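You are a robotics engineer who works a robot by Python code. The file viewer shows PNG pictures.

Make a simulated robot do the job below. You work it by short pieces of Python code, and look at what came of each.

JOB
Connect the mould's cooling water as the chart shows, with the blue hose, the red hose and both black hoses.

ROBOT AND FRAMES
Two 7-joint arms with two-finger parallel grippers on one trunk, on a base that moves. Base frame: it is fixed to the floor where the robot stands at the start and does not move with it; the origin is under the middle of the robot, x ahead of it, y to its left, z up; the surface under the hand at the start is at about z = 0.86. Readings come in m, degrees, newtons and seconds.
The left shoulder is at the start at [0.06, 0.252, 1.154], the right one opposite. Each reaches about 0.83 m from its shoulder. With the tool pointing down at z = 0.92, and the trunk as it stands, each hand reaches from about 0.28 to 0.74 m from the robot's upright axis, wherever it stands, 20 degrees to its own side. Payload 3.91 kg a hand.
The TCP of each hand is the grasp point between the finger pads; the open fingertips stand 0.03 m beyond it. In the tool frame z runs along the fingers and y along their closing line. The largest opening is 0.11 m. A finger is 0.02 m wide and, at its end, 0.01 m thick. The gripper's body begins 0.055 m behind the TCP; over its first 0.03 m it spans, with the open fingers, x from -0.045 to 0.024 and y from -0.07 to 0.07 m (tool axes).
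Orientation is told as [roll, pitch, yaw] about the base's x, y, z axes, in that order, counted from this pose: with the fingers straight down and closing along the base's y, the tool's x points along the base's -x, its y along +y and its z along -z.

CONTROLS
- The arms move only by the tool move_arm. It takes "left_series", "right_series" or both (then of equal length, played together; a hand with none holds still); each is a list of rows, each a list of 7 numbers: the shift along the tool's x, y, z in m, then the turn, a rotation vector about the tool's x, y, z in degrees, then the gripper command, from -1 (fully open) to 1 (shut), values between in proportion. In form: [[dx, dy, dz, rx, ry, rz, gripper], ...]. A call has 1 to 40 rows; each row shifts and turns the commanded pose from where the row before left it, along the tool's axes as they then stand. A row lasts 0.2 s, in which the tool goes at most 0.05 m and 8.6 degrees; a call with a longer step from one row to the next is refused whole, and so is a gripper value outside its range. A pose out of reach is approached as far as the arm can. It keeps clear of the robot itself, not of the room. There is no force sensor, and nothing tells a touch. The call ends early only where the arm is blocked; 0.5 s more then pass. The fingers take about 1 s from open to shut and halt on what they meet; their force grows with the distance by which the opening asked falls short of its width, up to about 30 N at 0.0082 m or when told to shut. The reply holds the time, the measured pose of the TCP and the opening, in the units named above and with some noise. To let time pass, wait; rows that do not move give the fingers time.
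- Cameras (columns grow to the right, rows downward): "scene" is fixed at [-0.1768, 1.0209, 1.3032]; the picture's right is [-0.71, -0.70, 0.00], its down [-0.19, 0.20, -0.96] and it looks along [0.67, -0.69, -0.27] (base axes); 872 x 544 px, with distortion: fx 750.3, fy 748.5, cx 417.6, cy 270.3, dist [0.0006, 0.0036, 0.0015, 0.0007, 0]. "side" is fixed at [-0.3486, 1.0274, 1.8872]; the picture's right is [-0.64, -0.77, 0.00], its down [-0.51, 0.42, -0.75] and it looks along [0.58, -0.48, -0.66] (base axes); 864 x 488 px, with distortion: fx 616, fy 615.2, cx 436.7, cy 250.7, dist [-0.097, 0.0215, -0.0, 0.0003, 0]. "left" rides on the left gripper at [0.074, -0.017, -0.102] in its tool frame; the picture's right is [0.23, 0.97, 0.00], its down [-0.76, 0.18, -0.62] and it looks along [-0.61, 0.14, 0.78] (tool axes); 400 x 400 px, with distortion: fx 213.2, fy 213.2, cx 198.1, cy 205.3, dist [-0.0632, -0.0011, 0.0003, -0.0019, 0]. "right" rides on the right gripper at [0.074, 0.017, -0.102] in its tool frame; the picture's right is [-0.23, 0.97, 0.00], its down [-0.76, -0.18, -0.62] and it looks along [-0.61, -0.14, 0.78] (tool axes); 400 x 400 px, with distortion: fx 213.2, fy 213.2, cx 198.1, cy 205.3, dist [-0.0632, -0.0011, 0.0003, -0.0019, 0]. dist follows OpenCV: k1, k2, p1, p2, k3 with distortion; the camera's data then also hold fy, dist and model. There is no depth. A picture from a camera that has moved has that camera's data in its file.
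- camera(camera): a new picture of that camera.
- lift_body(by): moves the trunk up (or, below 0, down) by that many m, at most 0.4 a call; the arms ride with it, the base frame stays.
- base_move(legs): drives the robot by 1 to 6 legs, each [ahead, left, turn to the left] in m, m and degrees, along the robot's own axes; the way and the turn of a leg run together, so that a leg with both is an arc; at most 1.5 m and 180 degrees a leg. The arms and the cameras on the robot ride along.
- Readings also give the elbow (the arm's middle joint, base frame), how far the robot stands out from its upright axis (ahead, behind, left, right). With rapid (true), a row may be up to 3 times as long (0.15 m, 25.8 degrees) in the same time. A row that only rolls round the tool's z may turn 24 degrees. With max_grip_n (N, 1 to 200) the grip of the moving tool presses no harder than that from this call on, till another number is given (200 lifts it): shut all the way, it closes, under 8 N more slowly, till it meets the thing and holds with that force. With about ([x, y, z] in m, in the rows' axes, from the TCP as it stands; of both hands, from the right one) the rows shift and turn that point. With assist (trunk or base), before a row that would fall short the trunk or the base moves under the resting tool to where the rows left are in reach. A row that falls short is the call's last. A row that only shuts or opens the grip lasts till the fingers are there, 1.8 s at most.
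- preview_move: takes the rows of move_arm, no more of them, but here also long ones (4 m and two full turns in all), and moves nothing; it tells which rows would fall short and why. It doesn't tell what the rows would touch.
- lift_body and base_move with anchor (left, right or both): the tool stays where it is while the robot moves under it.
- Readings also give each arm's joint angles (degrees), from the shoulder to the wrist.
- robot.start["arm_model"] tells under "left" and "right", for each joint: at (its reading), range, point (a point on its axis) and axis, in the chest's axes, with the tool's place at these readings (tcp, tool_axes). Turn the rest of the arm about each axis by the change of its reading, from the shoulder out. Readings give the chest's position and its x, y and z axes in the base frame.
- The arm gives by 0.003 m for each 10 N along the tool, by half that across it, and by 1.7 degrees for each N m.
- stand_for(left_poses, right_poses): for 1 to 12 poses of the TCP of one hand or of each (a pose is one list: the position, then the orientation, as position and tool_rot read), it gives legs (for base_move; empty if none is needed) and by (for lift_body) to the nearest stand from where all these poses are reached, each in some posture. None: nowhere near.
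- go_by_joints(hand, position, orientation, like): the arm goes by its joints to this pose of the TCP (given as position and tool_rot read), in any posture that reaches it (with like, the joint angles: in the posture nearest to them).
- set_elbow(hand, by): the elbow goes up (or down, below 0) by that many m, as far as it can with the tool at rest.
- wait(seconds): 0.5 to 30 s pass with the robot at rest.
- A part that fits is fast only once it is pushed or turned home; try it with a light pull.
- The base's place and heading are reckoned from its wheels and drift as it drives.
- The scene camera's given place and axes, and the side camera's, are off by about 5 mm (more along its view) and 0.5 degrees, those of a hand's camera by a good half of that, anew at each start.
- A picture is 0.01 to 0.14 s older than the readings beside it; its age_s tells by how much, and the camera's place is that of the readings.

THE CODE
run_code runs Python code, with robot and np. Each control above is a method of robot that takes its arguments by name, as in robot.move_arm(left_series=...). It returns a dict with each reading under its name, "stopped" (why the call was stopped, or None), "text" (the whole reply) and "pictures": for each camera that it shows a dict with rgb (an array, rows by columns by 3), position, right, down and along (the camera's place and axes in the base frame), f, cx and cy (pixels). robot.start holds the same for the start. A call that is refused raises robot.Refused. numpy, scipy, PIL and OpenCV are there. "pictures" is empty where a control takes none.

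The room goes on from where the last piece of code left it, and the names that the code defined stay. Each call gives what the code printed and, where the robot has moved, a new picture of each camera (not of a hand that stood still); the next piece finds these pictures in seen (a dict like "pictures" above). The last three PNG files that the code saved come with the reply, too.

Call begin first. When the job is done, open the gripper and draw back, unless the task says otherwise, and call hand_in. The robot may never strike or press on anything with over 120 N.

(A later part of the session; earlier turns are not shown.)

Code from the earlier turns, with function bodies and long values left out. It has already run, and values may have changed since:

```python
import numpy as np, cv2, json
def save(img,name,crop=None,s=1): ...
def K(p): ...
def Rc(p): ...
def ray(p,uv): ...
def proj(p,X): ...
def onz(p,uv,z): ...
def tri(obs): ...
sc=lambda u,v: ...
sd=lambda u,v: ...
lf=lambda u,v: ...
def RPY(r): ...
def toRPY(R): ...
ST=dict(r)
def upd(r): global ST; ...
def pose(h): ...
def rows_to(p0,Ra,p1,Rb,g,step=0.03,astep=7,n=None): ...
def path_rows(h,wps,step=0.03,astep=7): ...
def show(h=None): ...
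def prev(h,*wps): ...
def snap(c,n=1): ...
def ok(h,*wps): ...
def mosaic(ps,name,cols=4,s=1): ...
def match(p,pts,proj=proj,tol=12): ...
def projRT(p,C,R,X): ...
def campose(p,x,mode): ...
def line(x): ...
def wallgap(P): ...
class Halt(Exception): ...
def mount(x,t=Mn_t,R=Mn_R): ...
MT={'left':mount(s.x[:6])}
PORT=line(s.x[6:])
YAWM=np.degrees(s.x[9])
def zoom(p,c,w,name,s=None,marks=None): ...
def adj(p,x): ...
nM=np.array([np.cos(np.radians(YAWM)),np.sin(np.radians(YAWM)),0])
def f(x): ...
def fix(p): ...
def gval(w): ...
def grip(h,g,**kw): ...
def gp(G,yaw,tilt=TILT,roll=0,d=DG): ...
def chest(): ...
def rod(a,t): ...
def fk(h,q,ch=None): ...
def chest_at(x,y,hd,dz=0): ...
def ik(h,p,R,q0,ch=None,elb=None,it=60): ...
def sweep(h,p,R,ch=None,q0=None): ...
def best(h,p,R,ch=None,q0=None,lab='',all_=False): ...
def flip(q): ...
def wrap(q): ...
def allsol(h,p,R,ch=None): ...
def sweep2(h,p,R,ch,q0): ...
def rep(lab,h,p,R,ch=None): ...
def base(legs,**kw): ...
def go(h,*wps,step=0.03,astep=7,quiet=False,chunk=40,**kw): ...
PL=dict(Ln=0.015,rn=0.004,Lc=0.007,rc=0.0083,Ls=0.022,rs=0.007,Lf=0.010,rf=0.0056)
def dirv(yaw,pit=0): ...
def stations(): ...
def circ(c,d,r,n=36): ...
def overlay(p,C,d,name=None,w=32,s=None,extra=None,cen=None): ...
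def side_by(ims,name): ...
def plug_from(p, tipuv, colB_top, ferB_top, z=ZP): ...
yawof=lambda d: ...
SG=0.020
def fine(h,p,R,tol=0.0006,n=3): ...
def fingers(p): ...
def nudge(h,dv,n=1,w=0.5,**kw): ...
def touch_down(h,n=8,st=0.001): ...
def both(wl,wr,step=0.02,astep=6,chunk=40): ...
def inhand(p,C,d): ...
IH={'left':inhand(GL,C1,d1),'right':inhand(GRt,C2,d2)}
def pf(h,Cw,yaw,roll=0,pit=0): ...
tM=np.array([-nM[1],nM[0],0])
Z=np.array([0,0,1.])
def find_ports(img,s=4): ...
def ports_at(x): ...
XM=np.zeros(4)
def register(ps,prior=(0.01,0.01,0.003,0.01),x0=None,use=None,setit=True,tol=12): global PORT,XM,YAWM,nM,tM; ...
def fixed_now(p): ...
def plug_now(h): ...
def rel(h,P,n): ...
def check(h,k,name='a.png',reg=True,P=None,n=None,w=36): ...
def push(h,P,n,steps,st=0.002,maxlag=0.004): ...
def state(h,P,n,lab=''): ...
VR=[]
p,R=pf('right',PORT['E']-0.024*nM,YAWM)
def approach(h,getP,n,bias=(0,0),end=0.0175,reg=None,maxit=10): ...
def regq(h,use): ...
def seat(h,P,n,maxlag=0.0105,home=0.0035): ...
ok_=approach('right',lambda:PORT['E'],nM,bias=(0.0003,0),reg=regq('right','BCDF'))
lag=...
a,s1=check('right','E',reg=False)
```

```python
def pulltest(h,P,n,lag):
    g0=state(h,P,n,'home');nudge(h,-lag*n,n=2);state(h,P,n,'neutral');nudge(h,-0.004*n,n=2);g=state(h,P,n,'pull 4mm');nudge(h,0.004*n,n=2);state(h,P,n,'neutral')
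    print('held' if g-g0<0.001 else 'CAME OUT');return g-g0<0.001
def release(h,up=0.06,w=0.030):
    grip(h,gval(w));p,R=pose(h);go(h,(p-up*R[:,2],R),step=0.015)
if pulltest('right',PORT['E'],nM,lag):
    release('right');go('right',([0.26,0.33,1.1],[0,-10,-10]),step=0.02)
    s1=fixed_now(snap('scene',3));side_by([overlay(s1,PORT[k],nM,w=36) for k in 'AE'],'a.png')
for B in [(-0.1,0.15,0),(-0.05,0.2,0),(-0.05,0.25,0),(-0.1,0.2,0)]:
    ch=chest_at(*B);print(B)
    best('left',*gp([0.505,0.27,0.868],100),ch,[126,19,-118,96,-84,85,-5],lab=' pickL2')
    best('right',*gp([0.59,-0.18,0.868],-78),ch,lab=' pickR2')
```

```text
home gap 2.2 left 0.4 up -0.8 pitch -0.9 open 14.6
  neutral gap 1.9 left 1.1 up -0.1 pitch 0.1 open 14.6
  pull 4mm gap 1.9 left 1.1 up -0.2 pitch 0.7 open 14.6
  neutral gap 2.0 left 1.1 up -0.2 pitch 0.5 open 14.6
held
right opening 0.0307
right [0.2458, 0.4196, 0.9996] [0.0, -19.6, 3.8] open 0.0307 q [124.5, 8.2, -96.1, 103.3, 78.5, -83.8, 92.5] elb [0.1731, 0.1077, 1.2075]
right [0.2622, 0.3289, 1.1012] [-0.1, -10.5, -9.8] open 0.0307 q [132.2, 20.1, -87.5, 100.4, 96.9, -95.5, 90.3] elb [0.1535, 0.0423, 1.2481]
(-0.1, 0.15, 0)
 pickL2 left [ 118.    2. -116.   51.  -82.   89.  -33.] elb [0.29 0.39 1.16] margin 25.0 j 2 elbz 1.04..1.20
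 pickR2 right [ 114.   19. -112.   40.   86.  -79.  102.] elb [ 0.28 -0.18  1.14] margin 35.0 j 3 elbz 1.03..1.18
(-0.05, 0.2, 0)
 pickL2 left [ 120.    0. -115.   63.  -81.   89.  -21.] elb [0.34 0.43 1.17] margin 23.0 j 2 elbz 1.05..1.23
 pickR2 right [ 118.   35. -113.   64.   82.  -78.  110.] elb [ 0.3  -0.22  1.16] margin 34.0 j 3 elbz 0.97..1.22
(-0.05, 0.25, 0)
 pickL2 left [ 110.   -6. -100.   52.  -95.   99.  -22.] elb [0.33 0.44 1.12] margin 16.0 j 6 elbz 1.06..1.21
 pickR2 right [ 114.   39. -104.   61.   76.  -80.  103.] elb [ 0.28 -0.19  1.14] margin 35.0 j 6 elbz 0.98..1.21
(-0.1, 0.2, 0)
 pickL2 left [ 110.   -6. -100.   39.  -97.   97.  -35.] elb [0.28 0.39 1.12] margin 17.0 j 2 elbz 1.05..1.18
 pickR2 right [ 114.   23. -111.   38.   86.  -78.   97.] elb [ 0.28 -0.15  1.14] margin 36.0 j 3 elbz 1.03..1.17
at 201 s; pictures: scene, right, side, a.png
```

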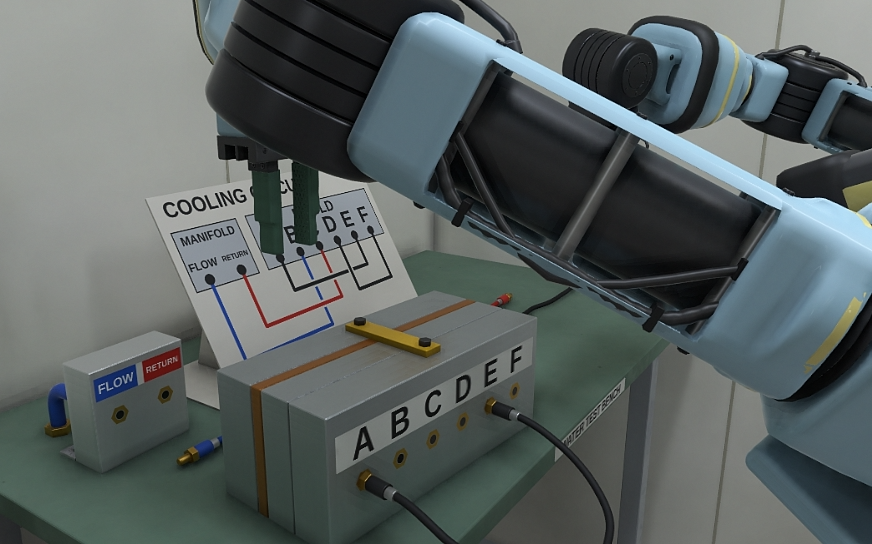

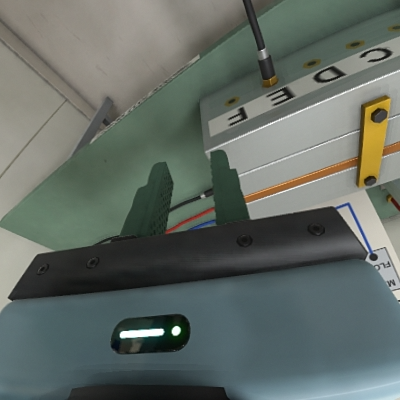

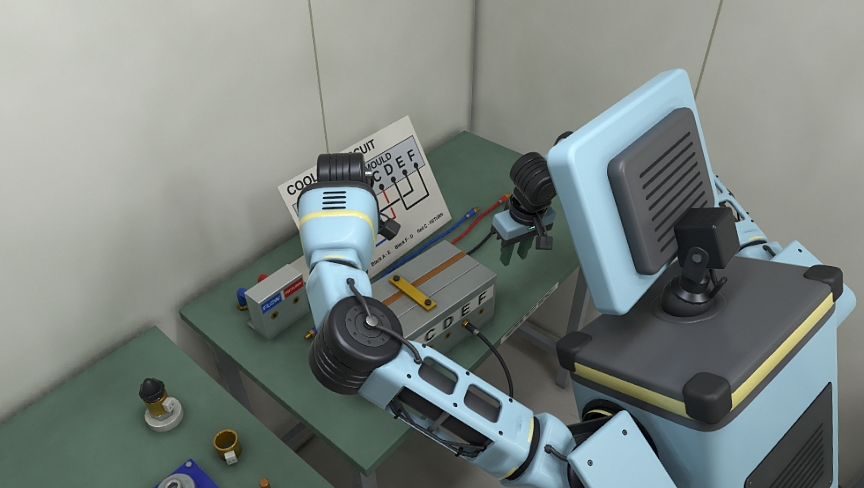

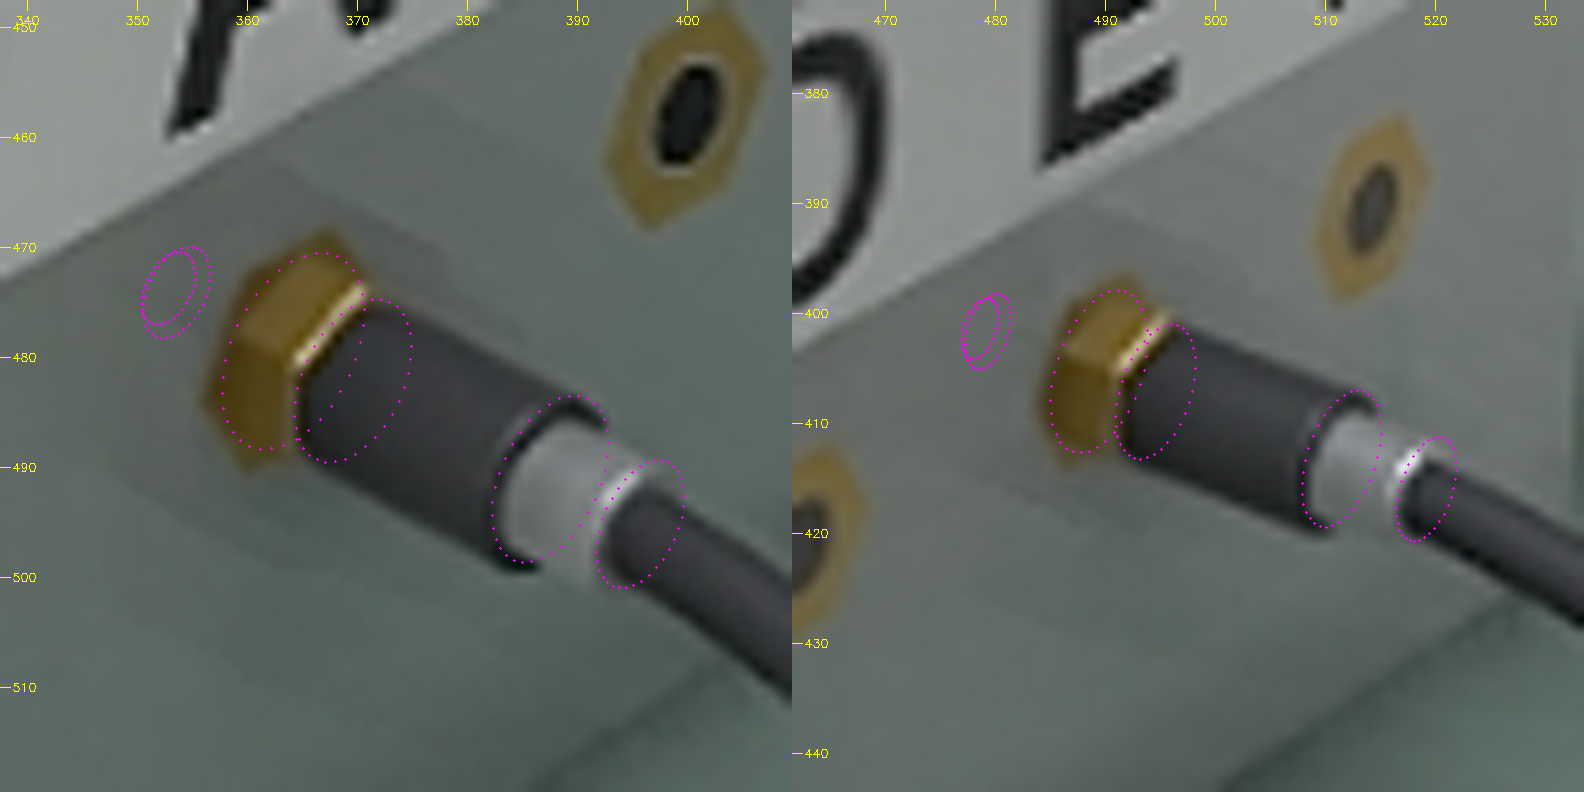

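```python
grip('left',gval(0.04));grip('right',gval(0.04))
go('left',([0.33,0.62,1.14],[0,-5,40]))
base([[0.15,-0.15,0]]);show()
go('right',([0.50,0.0,1.06],[0,-15,-55]),gp([0.585,-0.175,0.96],-78),step=0.025,chunk=2)
w=[([0.49,0.36,1.12],[0,-10,75]),([0.50,0.27,1.07],[0,-15,95]),gp([0.502,0.272,0.95],100)]
prev('left',*w,gp([0.502,0.272,0.868],100))
if ok('left',*w): go('left',*w,step=0.025)
a=fix(snap('left',3));b=fix(snap('right',3))
side_by([zoom(a,(200,125),50,None,8),zoom(b,(190,130),50,None,8)],'a.png')
```

```text
left opening 0.0404
right opening 0.0402
left [0.3295, 0.6207, 1.1395] [-0.2, -4.9, 39.6] open 0.0404 q [153.1, 37.0, -115.8, 88.1, -65.7, 89.5, -95.9] elb [0.079, 0.8051, 1.3165]
base [-0.0631, 0.2288, 0.5] chest [-0.021, 0.2295, 1.1595] out [0.593, 0.286, 0.511, 0.394]
left [0.4797, 0.4735, 1.1399] [-0.1, -4.9, 40.0] open 0.0404 q [153.1, 37.0, -115.8, 88.0, -65.7, 89.5, -95.9] elb [0.2278, 0.6583, 1.3146]
right [0.4117, 0.1826, 1.1018] [-0.1, -10.4, -9.6] open 0.0402 q [133.9, 20.1, -88.4, 100.3, 98.1, -94.6, 90.2] elb [0.3056, -0.1103, 1.2545]
right [0.5835, -0.1648, 0.9847] [0.0, -19.8, -78.0] open 0.0402 q [121.8, 37.4, -102.4, 62.7, 79.4, -89.7, 103.3] elb [0.2776, -0.2036, 1.1843]
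every row is in reach
left [0.5035, 0.2634, 0.9757] [-0.2, -19.9, 99.9] open 0.0404 q [132.8, -6.4, -125.1, 57.9, -62.7, 88.7, -26.1] elb [0.311, 0.4198, 1.2396]
at 221 s; pictures: scene, right, left, side, a.png
```

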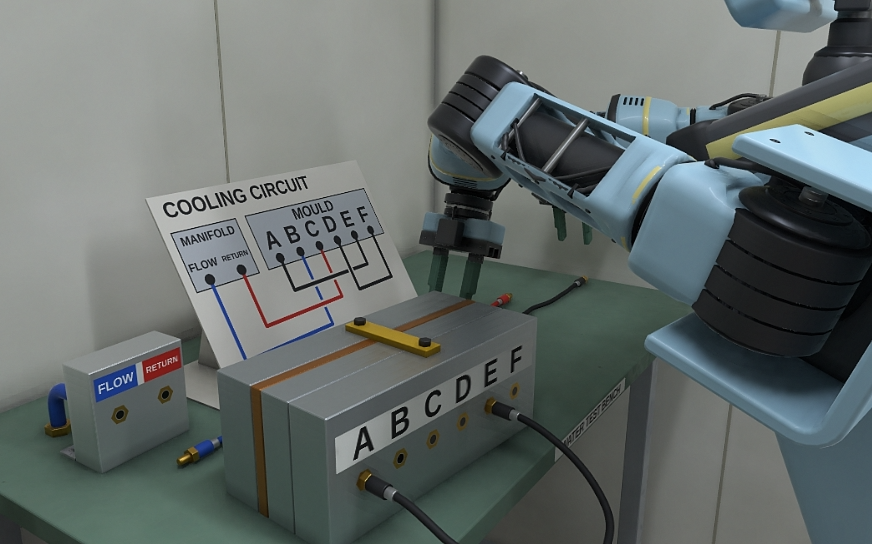

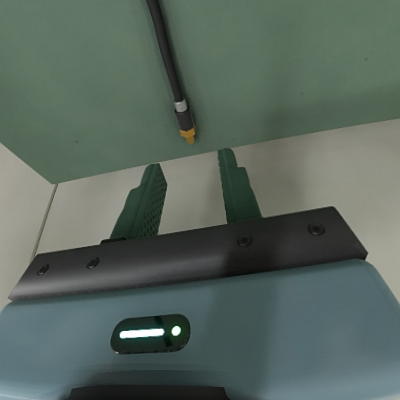

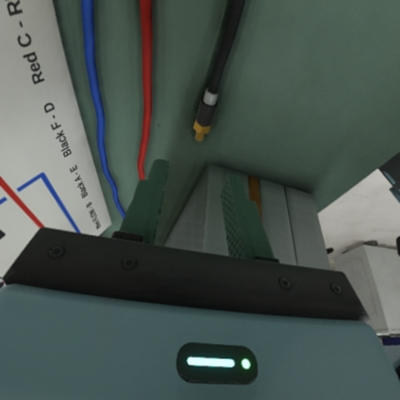

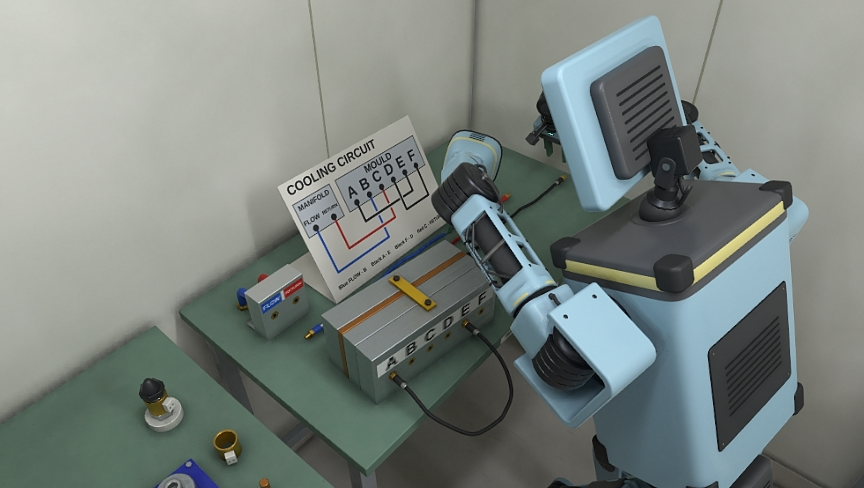

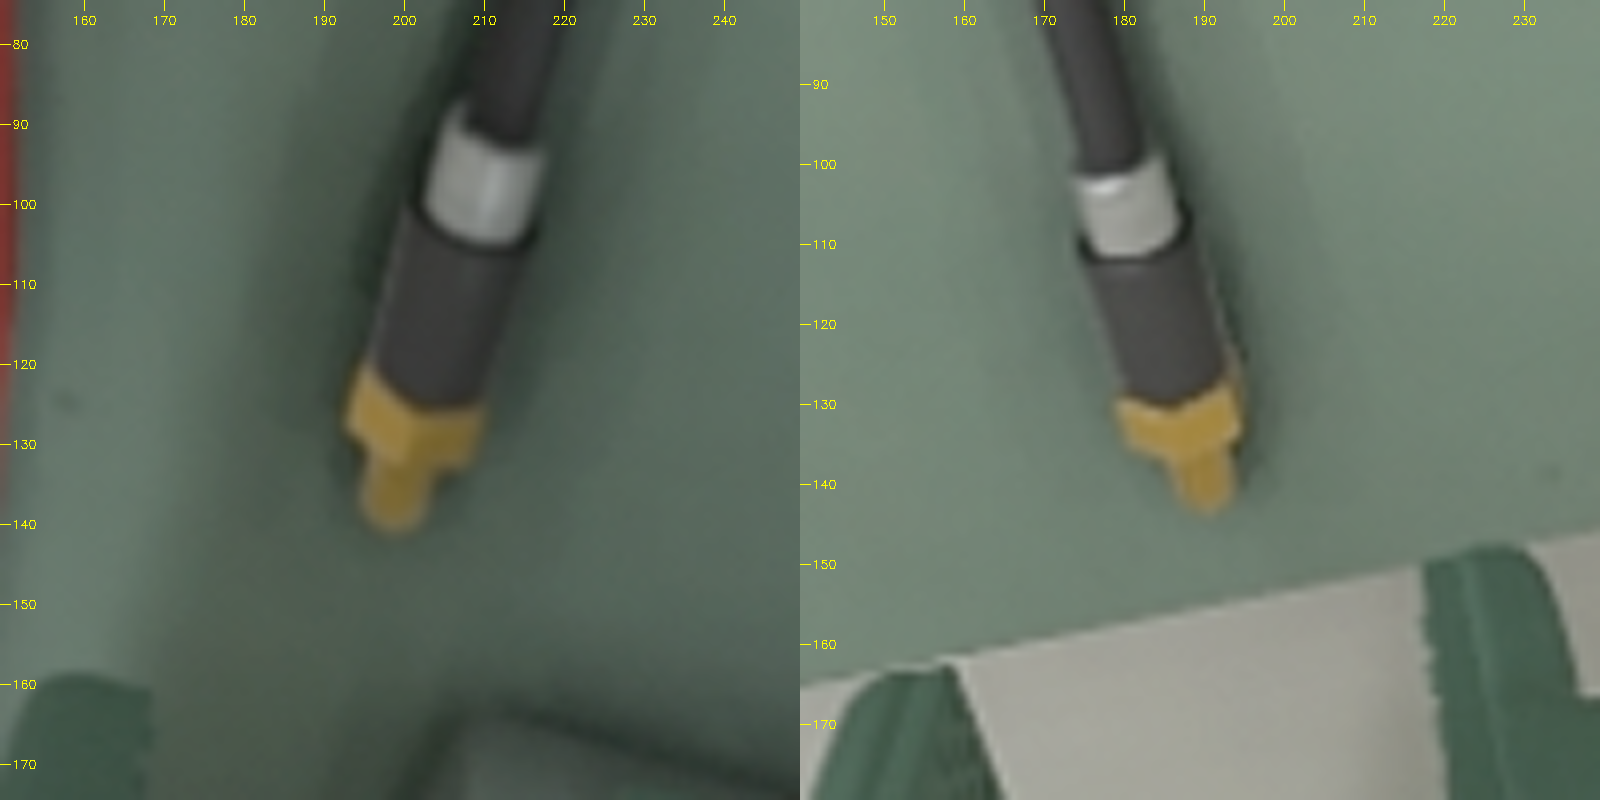

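```python
C1,d1=plug_from(a,None,(202.8,125.6),(211.3,92.8));print(C1,yawof(d1))
C2,d2=plug_from(b,None,(186.3,130.4),(178.8,101.3));print(C2,yawof(d2))
for h,C,d in [('left',C1,d1),('right',C2,d2)]:
    go(h,gp(C-SG*d+[0,0,0.03],yawof(d)),gp(C-SG*d+[0,0,0.010],yawof(d)),step=0.015,chunk=3)
a=fix(snap('left',3));b=fix(snap('right',3))
side_by([overlay(a,C1,d1,w=40,extra=fingers(a)),overlay(b,C2,d2,w=40,extra=fingers(b))],'a.png')
```

```text
len 0.03233858348398761
[0.496  0.2897 0.8675] 100.9199844050677
len 0.03272175530900475
[ 0.5858 -0.2129  0.8675] -80.69140773332661
left [0.5013, 0.2615, 0.9026] [0.2, -20.2, 100.8] open 0.0404 q [124.8, -7.4, -126.0, 56.1, -67.5, 84.6, -23.5] elb [0.3205, 0.4139, 1.1915]
right [0.5805, -0.1861, 0.901] [0.1, -20.1, -80.8] open 0.0402 q [114.2, 37.7, -103.1, 60.0, 76.4, -82.6, 106.0] elb [0.278, -0.2045, 1.14]
at 227 s; pictures: scene, right, left, side, a.png
```

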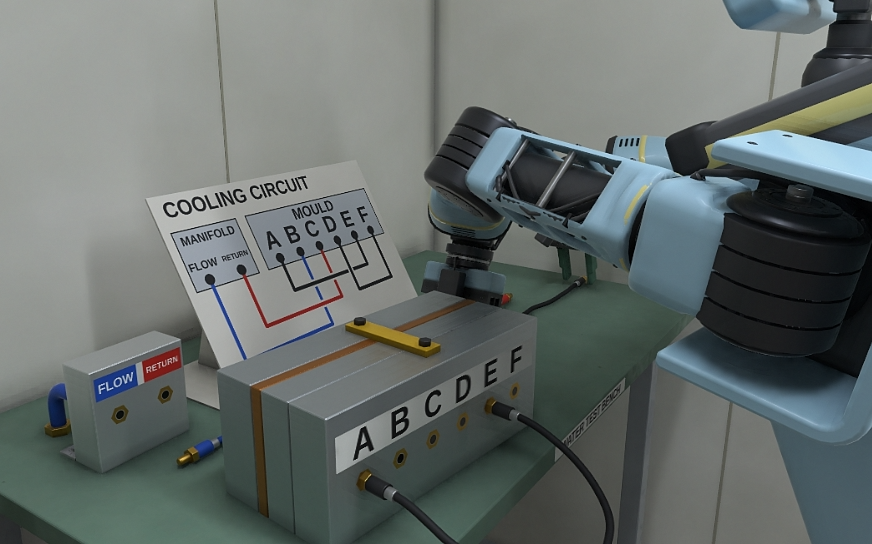

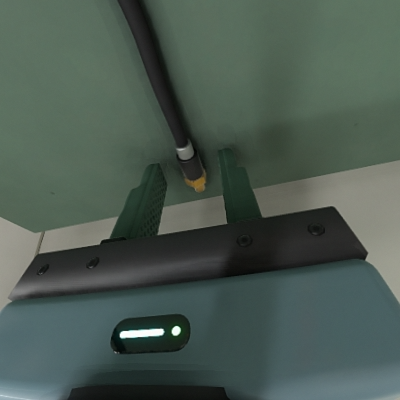

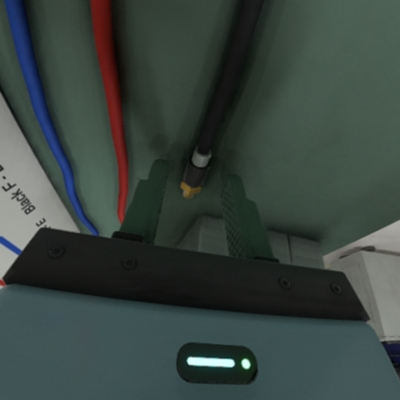

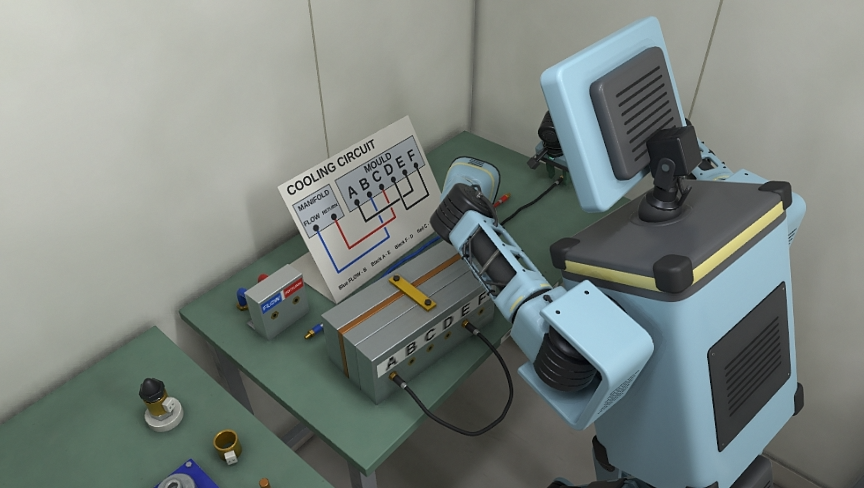

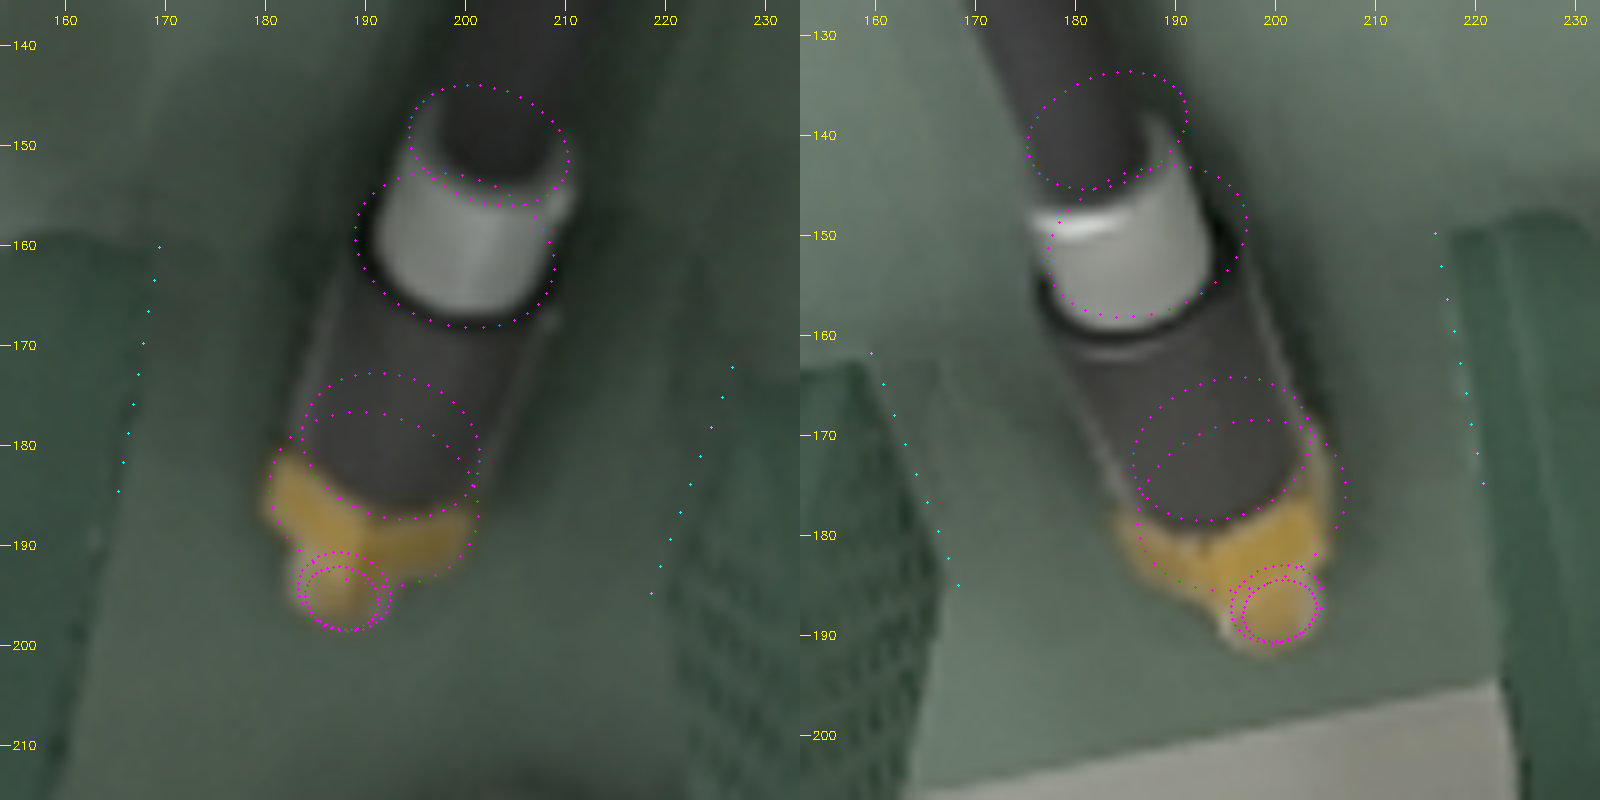

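```python
C2=C2+0.001*d2-0.0007*pose('right')[1][:,1]
def take(h,C,d):
    p,R=gp(C-SG*d+[0,0,0.003],yawof(d));go(h,(p,R),step=0.008,quiet=True);fine(h,p,R,tol=0.001,n=2)
    touch_down(h,8);nudge(h,[0,0,0.0015]);grip(h,1.0)
    a=fix(snap(h,3));c=a['tR'].T@(C-a['tp']);dd=a['tR'].T@d
    c[1]={'left':0.0005,'right':-0.0004}[h];dd[1]=0;dd/=np.linalg.norm(dd);IH[h]=(c,dd);print(h,'in hand',c,np.degrees(np.arctan2(dd[2],-dd[0])));return a
a=take('left',C1,d1);b=take('right',C2,d2)
pl,Rl=pose('left');pr,Rr=pose('right')
both([(pl+[0,0,0.03],Rl)],[(pr+[-0.003,0.015,0.03],Rr)],step=0.01)
a=fix(snap('left',3));b=fix(snap('right',3))
side_by([overlay(a,*plug_now('left'),w=40),overlay(b,*plug_now('right'),w=40)],'a.png')
```

```text
left fine err mm [0.  1.1 0.8] rot [ 0.2  0.3 -0. ]
left [(0.8941, 1.0), (0.8924, 0.3), (0.8929, 1.8)]
left opening 0.0145
left in hand [-0.0192  0.0005  0.0343] 20.2999518443866
right fine err mm [ 0.1 -1.1 -0.2] rot [ 0.2  0.1 -0. ]
right [(0.8942, 0.1), (0.8942, 1.1), (0.8915, -0.6), (0.8917, 0.6), (0.8917, 1.6)]
right opening 0.0143
right in hand [-0.0195 -0.0004  0.0331] 20.19982199620978
left [0.5019, 0.2621, 0.9217] [0.2, -20.3, 100.9] open 0.0145 q [125.5, -6.6, -123.5, 56.4, -68.6, 87.1, -23.4] elb [0.3208, 0.4162, 1.1988]
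right [0.5792, -0.1691, 0.9214] [0.2, -20.1, -80.7] open 0.0143 q [116.1, 37.2, -103.4, 62.2, 77.2, -84.9, 107.8] elb [0.2822, -0.201, 1.1522]
at 248 s; pictures: scene, right, left, side, a.png
```

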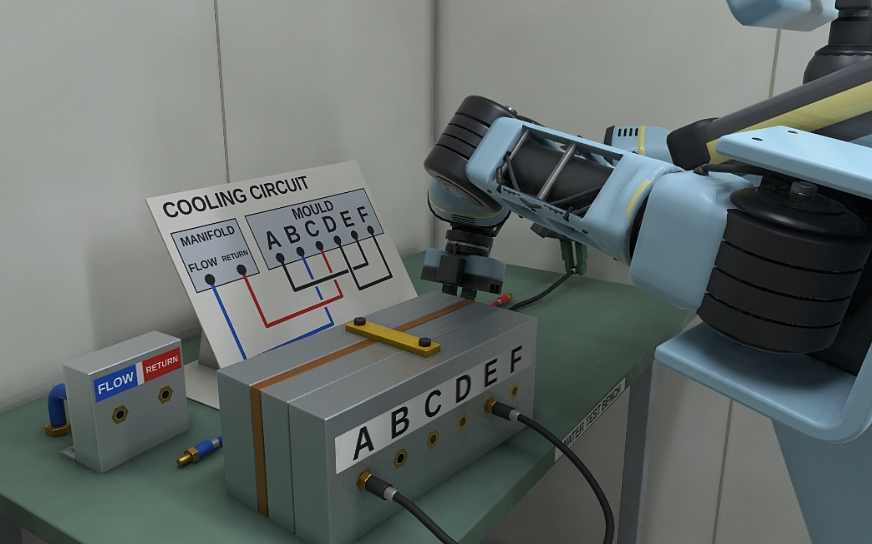

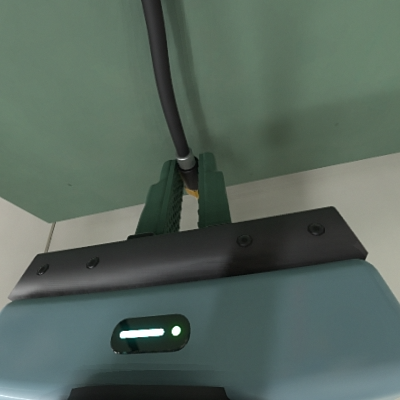

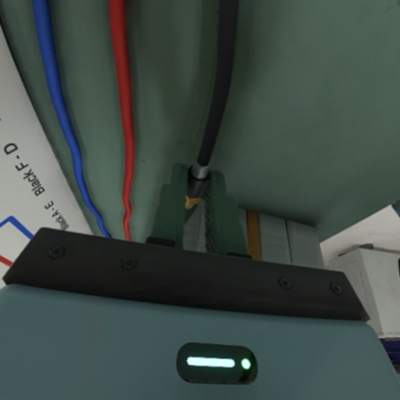

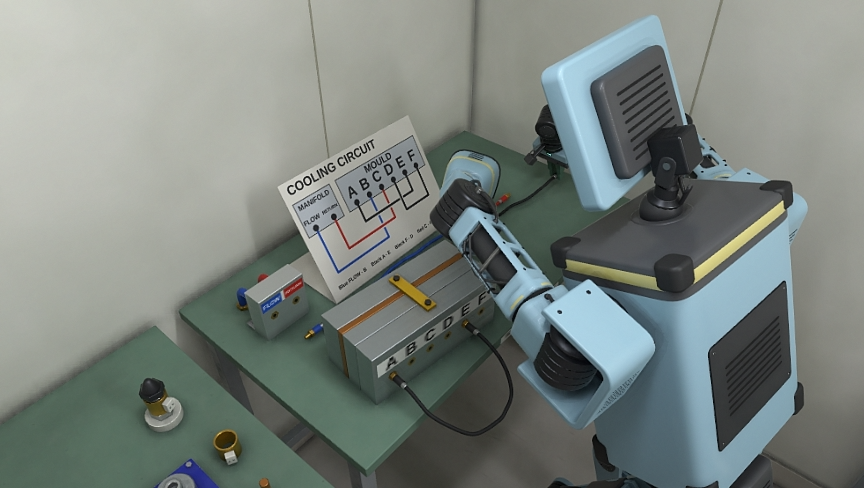

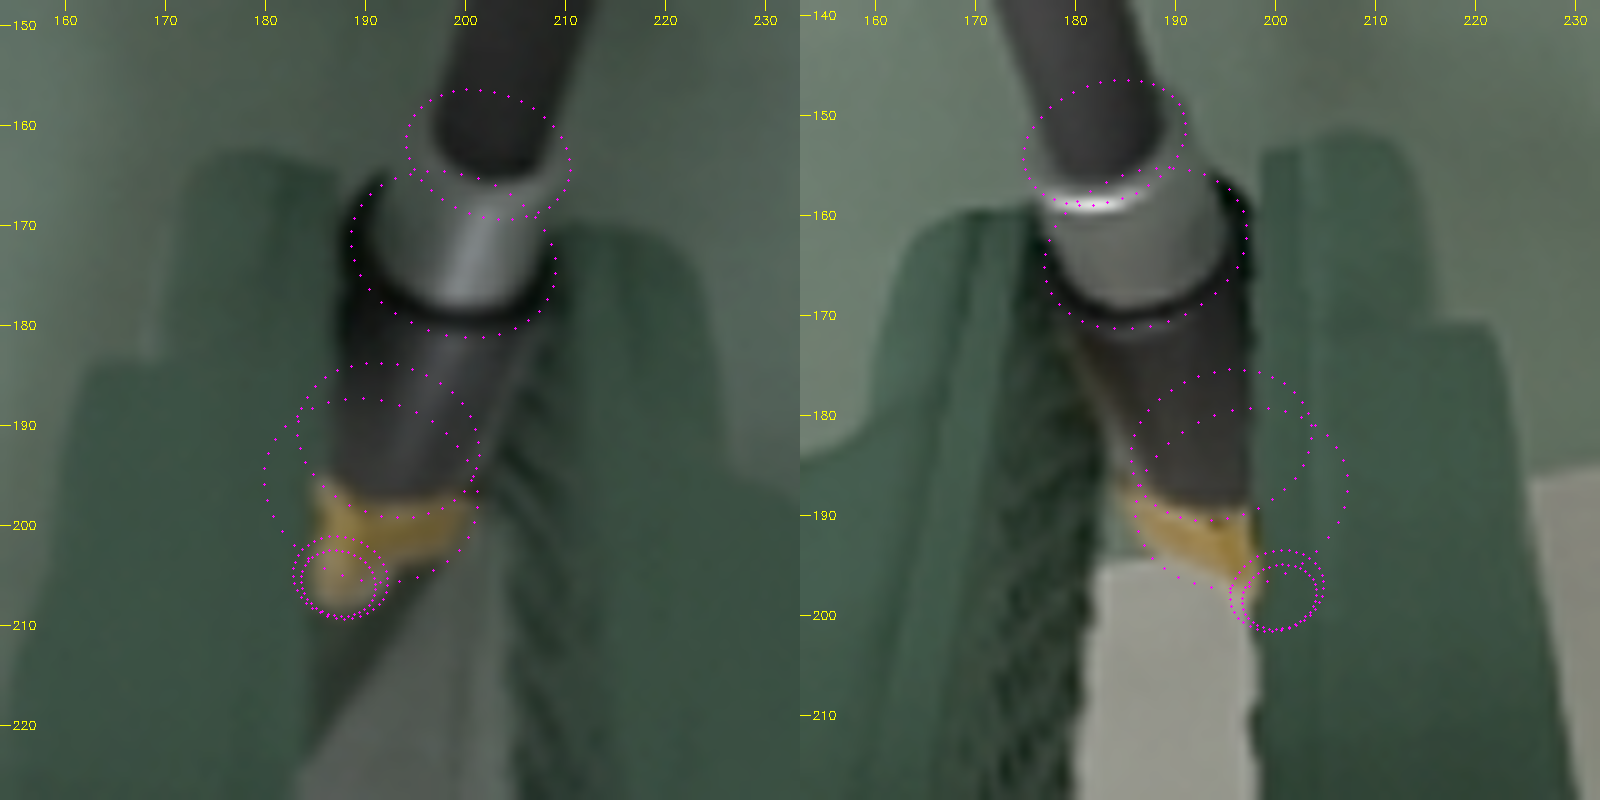

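```python
def ih_shift(h,du,dv):
    t,R=MT[h];c,dd=IH[h];dist=np.linalg.norm(c-t);IH[h]=(c+(R[0]*du+R[1]*dv)*dist/213.2,dd);print(h,IH[h][0])
ih_shift('left',0,-1.2);ih_shift('right',0,-0.7)
both([gp([0.485,0.26,0.98],95),gp([0.44,0.26,1.05],65),gp([0.36,0.30,1.06],30)],[gp([0.55,-0.13,0.98],-72),gp([0.48,-0.05,1.05],-45),gp([0.38,0.05,1.06],-20)],chunk=6)
base([[-0.15,0.15,0]]);show()
both([pf('left',PORT['D']-0.07*nM+0.10*Z,10),pf('left',PORT['D']-0.055*nM+0.04*Z,YAWM)],[pf('right',PORT['F']-0.07*nM-0.13*tM+0.10*Z,-5),pf('right',PORT['F']-0.055*nM-0.12*tM+0.05*Z,-3)])
a=fix(snap('left',3));save(a['rgb'],'a.png',None,2.5)
print({k:(v.round(1),proj(a,PORT[k]).round(1)) for k,v in match(a,PORT).items()})
```

```text
left [-0.0185  0.0003  0.0349]
right [-0.0191 -0.0003  0.0334]
left [0.3517, 0.2938, 1.0857] [-0.3, -20.3, 30.0] open 0.0145 q [149.5, 19.1, -104.2, 117.3, -78.9, 85.1, -57.0] elb [0.2664, 0.5626, 1.3305]
right [0.3709, 0.0533, 1.0843] [-0.3, -19.8, -20.1] open 0.0143 q [132.3, 42.2, -87.8, 125.5, 89.3, -98.5, 102.4] elb [0.2517, -0.226, 1.234]
base [-0.2161, 0.3763, 0.1] chest [-0.1743, 0.3767, 1.1633] out [0.459, 0.284, 0.397, 0.517]
left [0.197, 0.4428, 1.0856] [-0.3, -20.2, 30.0] open 0.0145 q [149.5, 19.2, -104.2, 117.4, -78.9, 85.1, -56.9] elb [0.1142, 0.7093, 1.3323]
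right [0.2189, 0.2031, 1.085] [-0.3, -19.8, -20.1] open 0.0143 q [132.3, 42.2, -87.8, 125.5, 89.2, -98.5, 102.4] elb [0.0998, -0.0756, 1.2378]
left [0.2101, 0.4665, 0.9842] [0.3, -20.3, 4.0] open 0.0145 q [138.0, 26.1, -112.5, 125.8, -100.4, 72.8, -75.5] elb [0.1314, 0.7497, 1.2664]
right [0.2277, 0.2492, 0.9929] [0.1, -20.2, -3.1] open 0.0143 q [121.2, 37.6, -94.0, 126.6, 73.7, -87.6, 92.8] elb [0.1254, -0.0582, 1.1858]
{'B': (array([267.9, 209. ]), array([266.5, 208.3])), 'F': (array([ 89.9, 175.8]), array([ 88.6, 175.5]))}
at 261 s; pictures: scene, right, left, side, a.png
```

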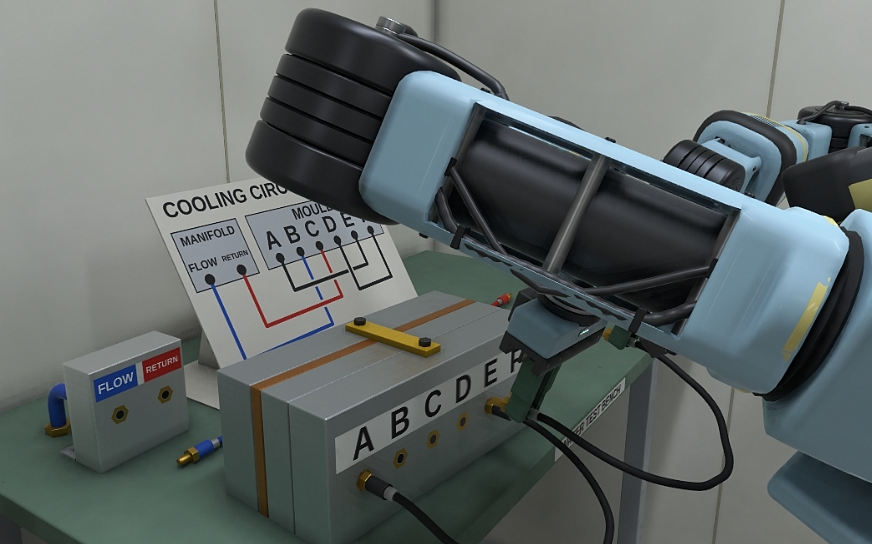

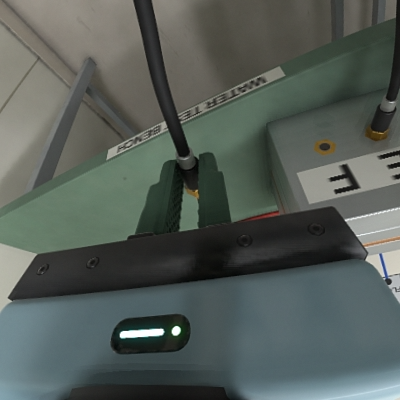

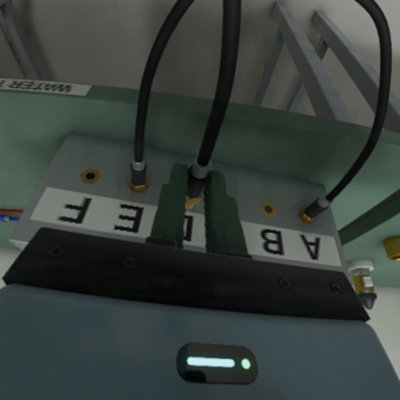

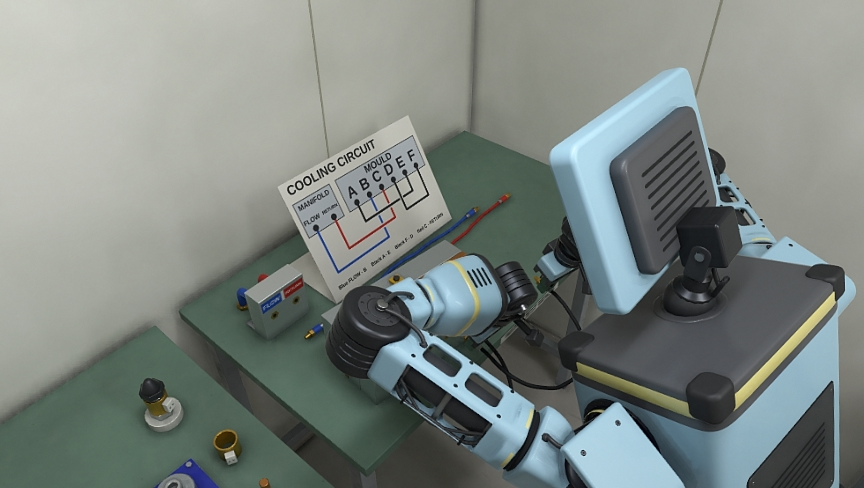

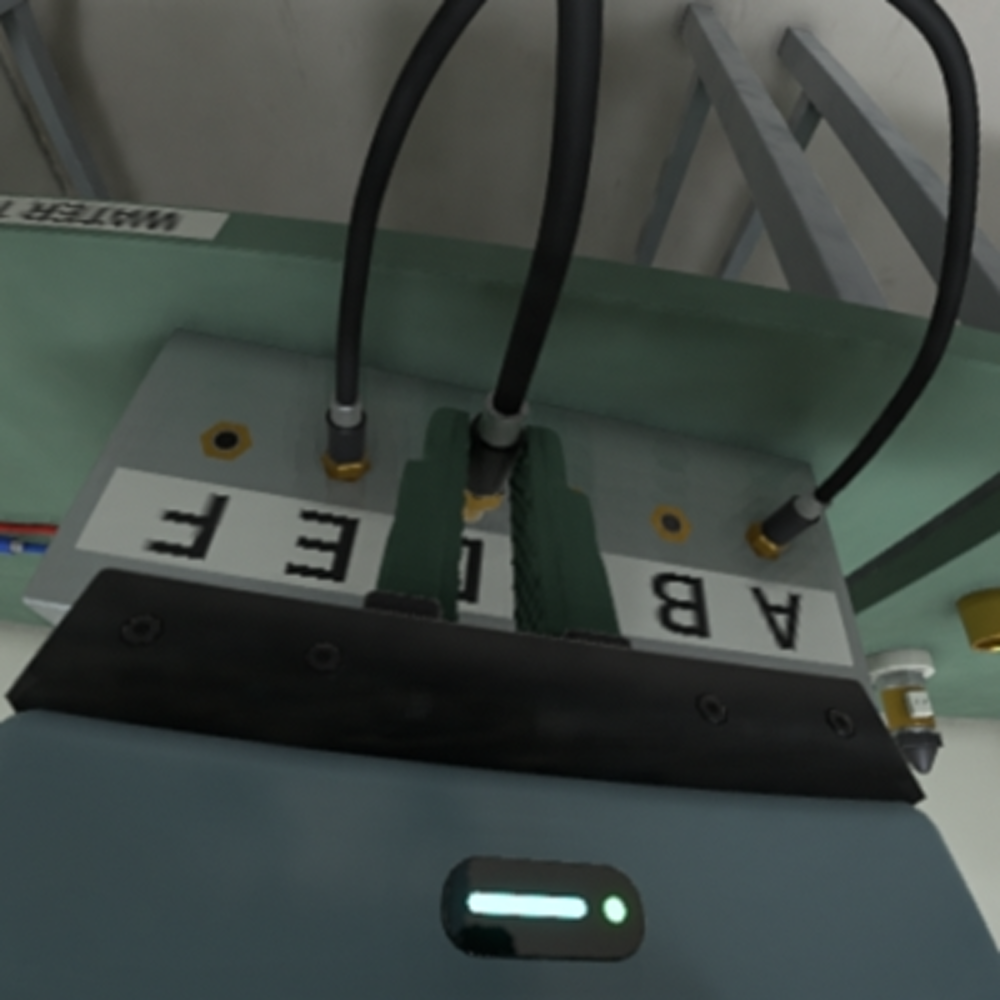

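```python
register([a],use='BCF',prior=(0.01,0.01,0.002,0.005))
both([pf('left',PORT['D']-0.035*nM+0.01*Z,YAWM)],[pf('right',PORT['F']-0.05*nM-0.12*tM+0.04*Z,-3)],step=0.012)
a2=fix(snap('left',2));register([a,a2],use='BCF',prior=(0.01,0.01,0.002,0.005))
p,R=pf('left',PORT['D']-0.025*nM,YAWM);go('left',(p,R),step=0.008);fine('left',p,R,tol=0.001,n=2)
def check(h,k,name='a.png',reg=None,P=None,n=None,w=36):
    a=fix(snap(h,3));s1=snap('scene',3)
    if reg: register([a],prior=(0.003,0.003,0.002,0.002),tol=6,use=reg)
    s1=fixed_now(s1);P=PORT[k] if P is None else P;n=nM if n is None else n
    C,d=plug_now(h);rel(h,P,n);ex=[circ(P,n,0.0047),P+np.outer(np.linspace(-0.03,0,16),n)]
    side_by([overlay(a,C,d,w=w,extra=ex),overlay(s1,C,d,w=w,extra=ex,cen=P-0.015*n)],name);return a,s1
a,s1=check('left','D',reg='BCF')
```

```text
reg BF mm [-4.   3.3  1.3] deg -0.18 rms px 0.06
left [0.2304, 0.4664, 0.9581] [-0.4, -20.7, 3.8] open 0.0145 q [134.4, 25.5, -114.5, 122.3, -104.6, 70.6, -77.0] elb [0.1383, 0.7496, 1.2478]
right [0.2285, 0.2504, 0.9833] [0.1, -20.2, -3.1] open 0.0143 q [120.3, 37.2, -94.5, 126.2, 72.5, -87.2, 93.1] elb [0.1286, -0.0512, 1.1806]
reg BFBF mm [-3.5  3.4  1.3] deg -0.08 rms px 0.31
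left [0.2401, 0.4685, 0.9441] [0.2, -20.3, 4.3] open 0.0145 q [132.8, 25.3, -115.5, 120.0, -105.6, 69.9, -78.1] elb [0.1426, 0.7471, 1.238]
left fine err mm [-0.5 -0.5 -0.3] rot [-0.3 -0.4 -0.2]
reg BF mm [-3.5  3.2  0.5] deg -0.04 rms px 0.09
left tip rel port: along -9.6 left 0.3 up 0.8 mm | collar gap 24.6 | yaw err -0.4 pitch -0.4
at 266 s; pictures: scene, right, left, side, a.png
```

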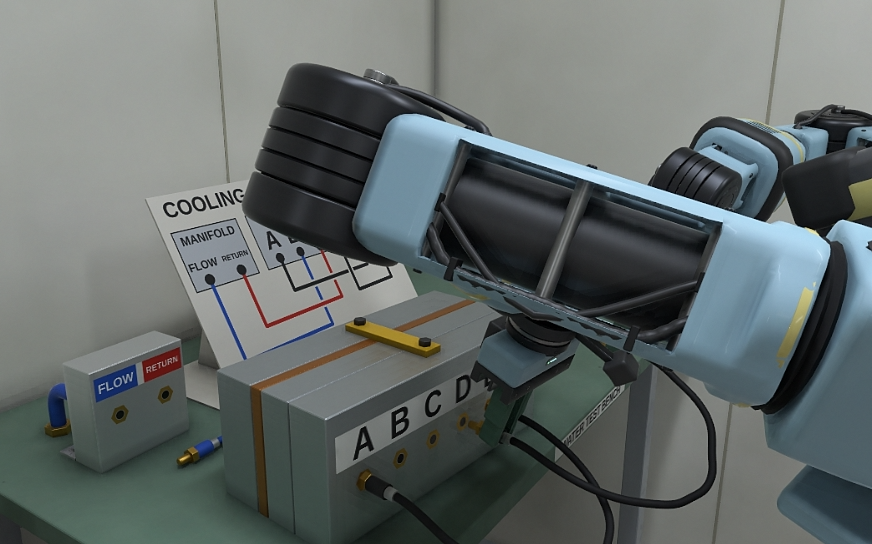

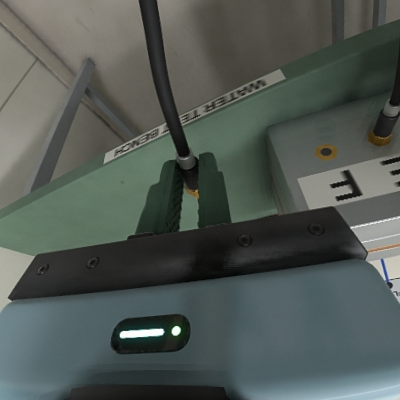

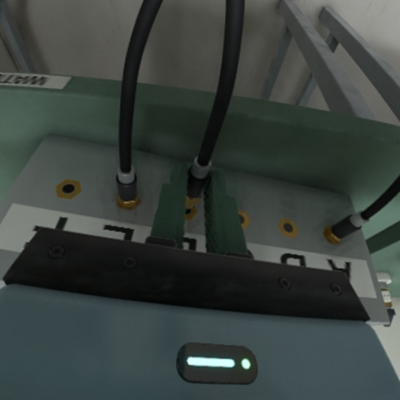

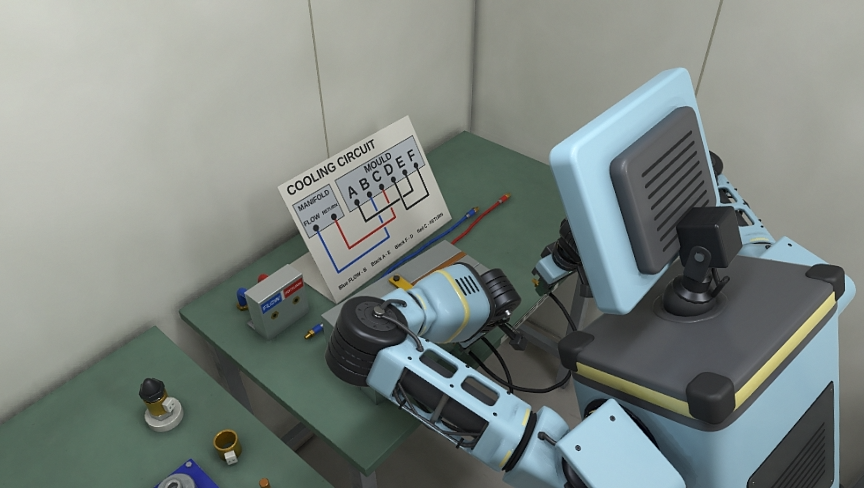

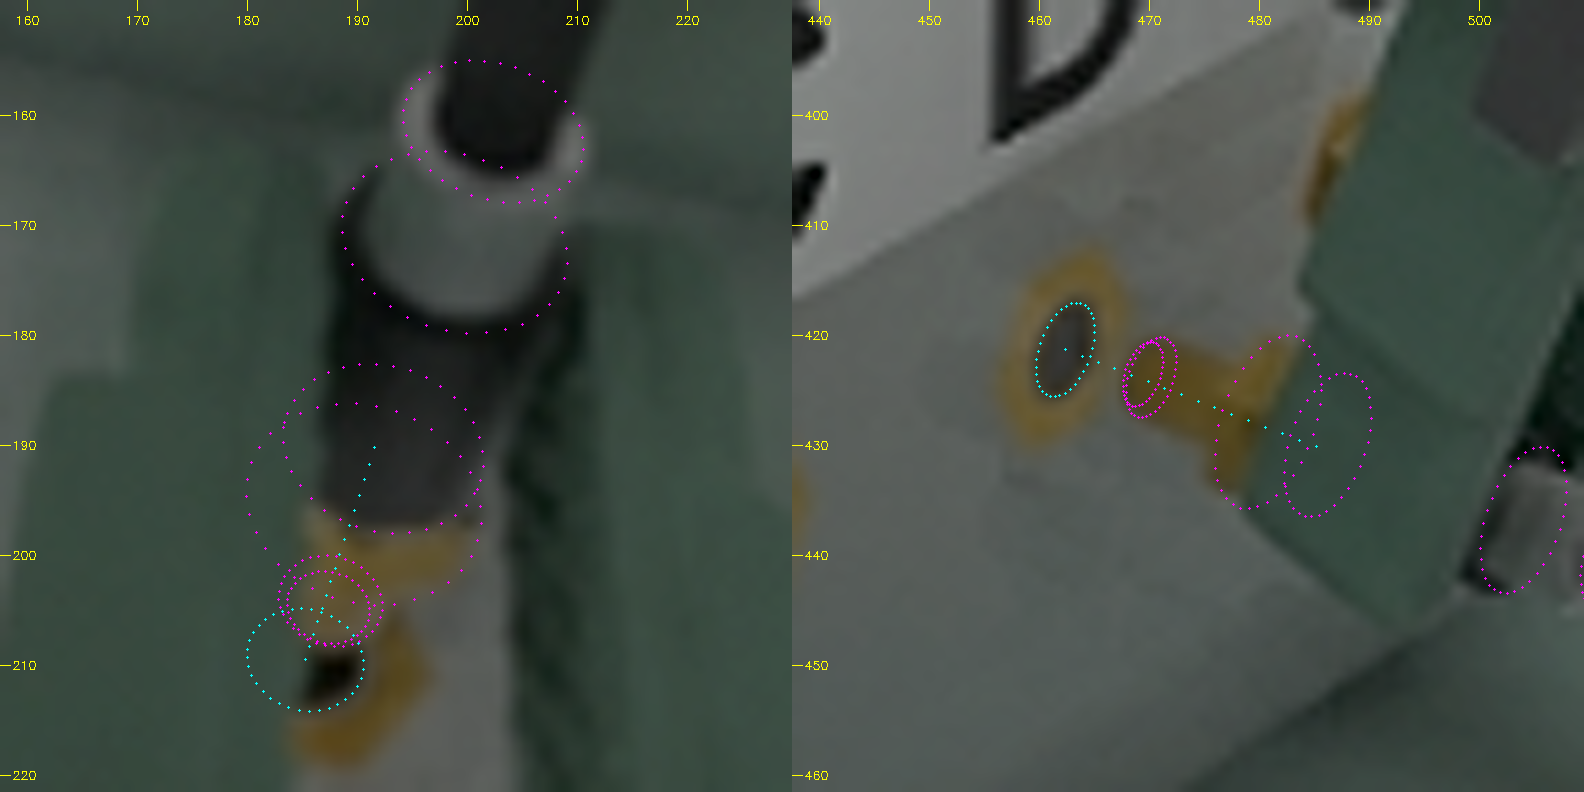

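```python
ok_=approach('left',lambda:PORT['D'],nM,bias=(0,0.0004),reg=regq('left','BCF'))
if ok_: lag=seat('left',PORT['D'],nM)
a,s1=check('left','D')
```

```text
gap 24.6 left 0.3 up 0.4
  gap 23.2 left 0.2 up 0.2
  gap 20.8 left 0.1 up 0.1
  gap 19.3 left 0.0 up -0.0
  gap 17.3 left -0.8 up -0.1
  lag -0.7 gap 14.6 left -1.0 up -1.0 pitch -0.4 open 14.5
  lag -0.4 gap 12.8 left 0.0 up 0.5 pitch -0.5 open 14.5
  lag 0.5 gap 11.8 left 0.6 up -0.1 pitch -0.7 open 14.5
  lag 2.1 gap 11.4 left 0.5 up 0.1 pitch -0.8 open 14.5
  lag 0.8 gap 8.0 left -0.3 up -0.7 pitch -0.6 open 14.5
  lag 2.9 gap 8.1 left 0.6 up -0.7 pitch -0.8 open 14.5
  lag 4.4 gap 7.6 left 0.6 up -0.6 pitch -0.8 open 14.5
  lag 4.3 gap 5.6 left 0.2 up 1.1 pitch -1.1 open 14.5
  lag 5.5 gap 4.8 left 0.3 up -0.3 pitch -1.3 open 14.5
  lag 5.2 gap 2.4 left -0.2 up -0.3 pitch -1.1 open 14.5
  lag 6.1 gap 1.4 left 0.2 up -0.7 pitch -1.1 open 14.5
  lag 8.2 gap 1.4 left 0.2 up -0.7 pitch -1.4 open 14.5
left tip rel port: along 13.6 left 0.1 up -1.1 mm | collar gap 1.4 | yaw err -0.2 pitch -1.4
at 282 s; pictures: scene, left, side, a.png
```

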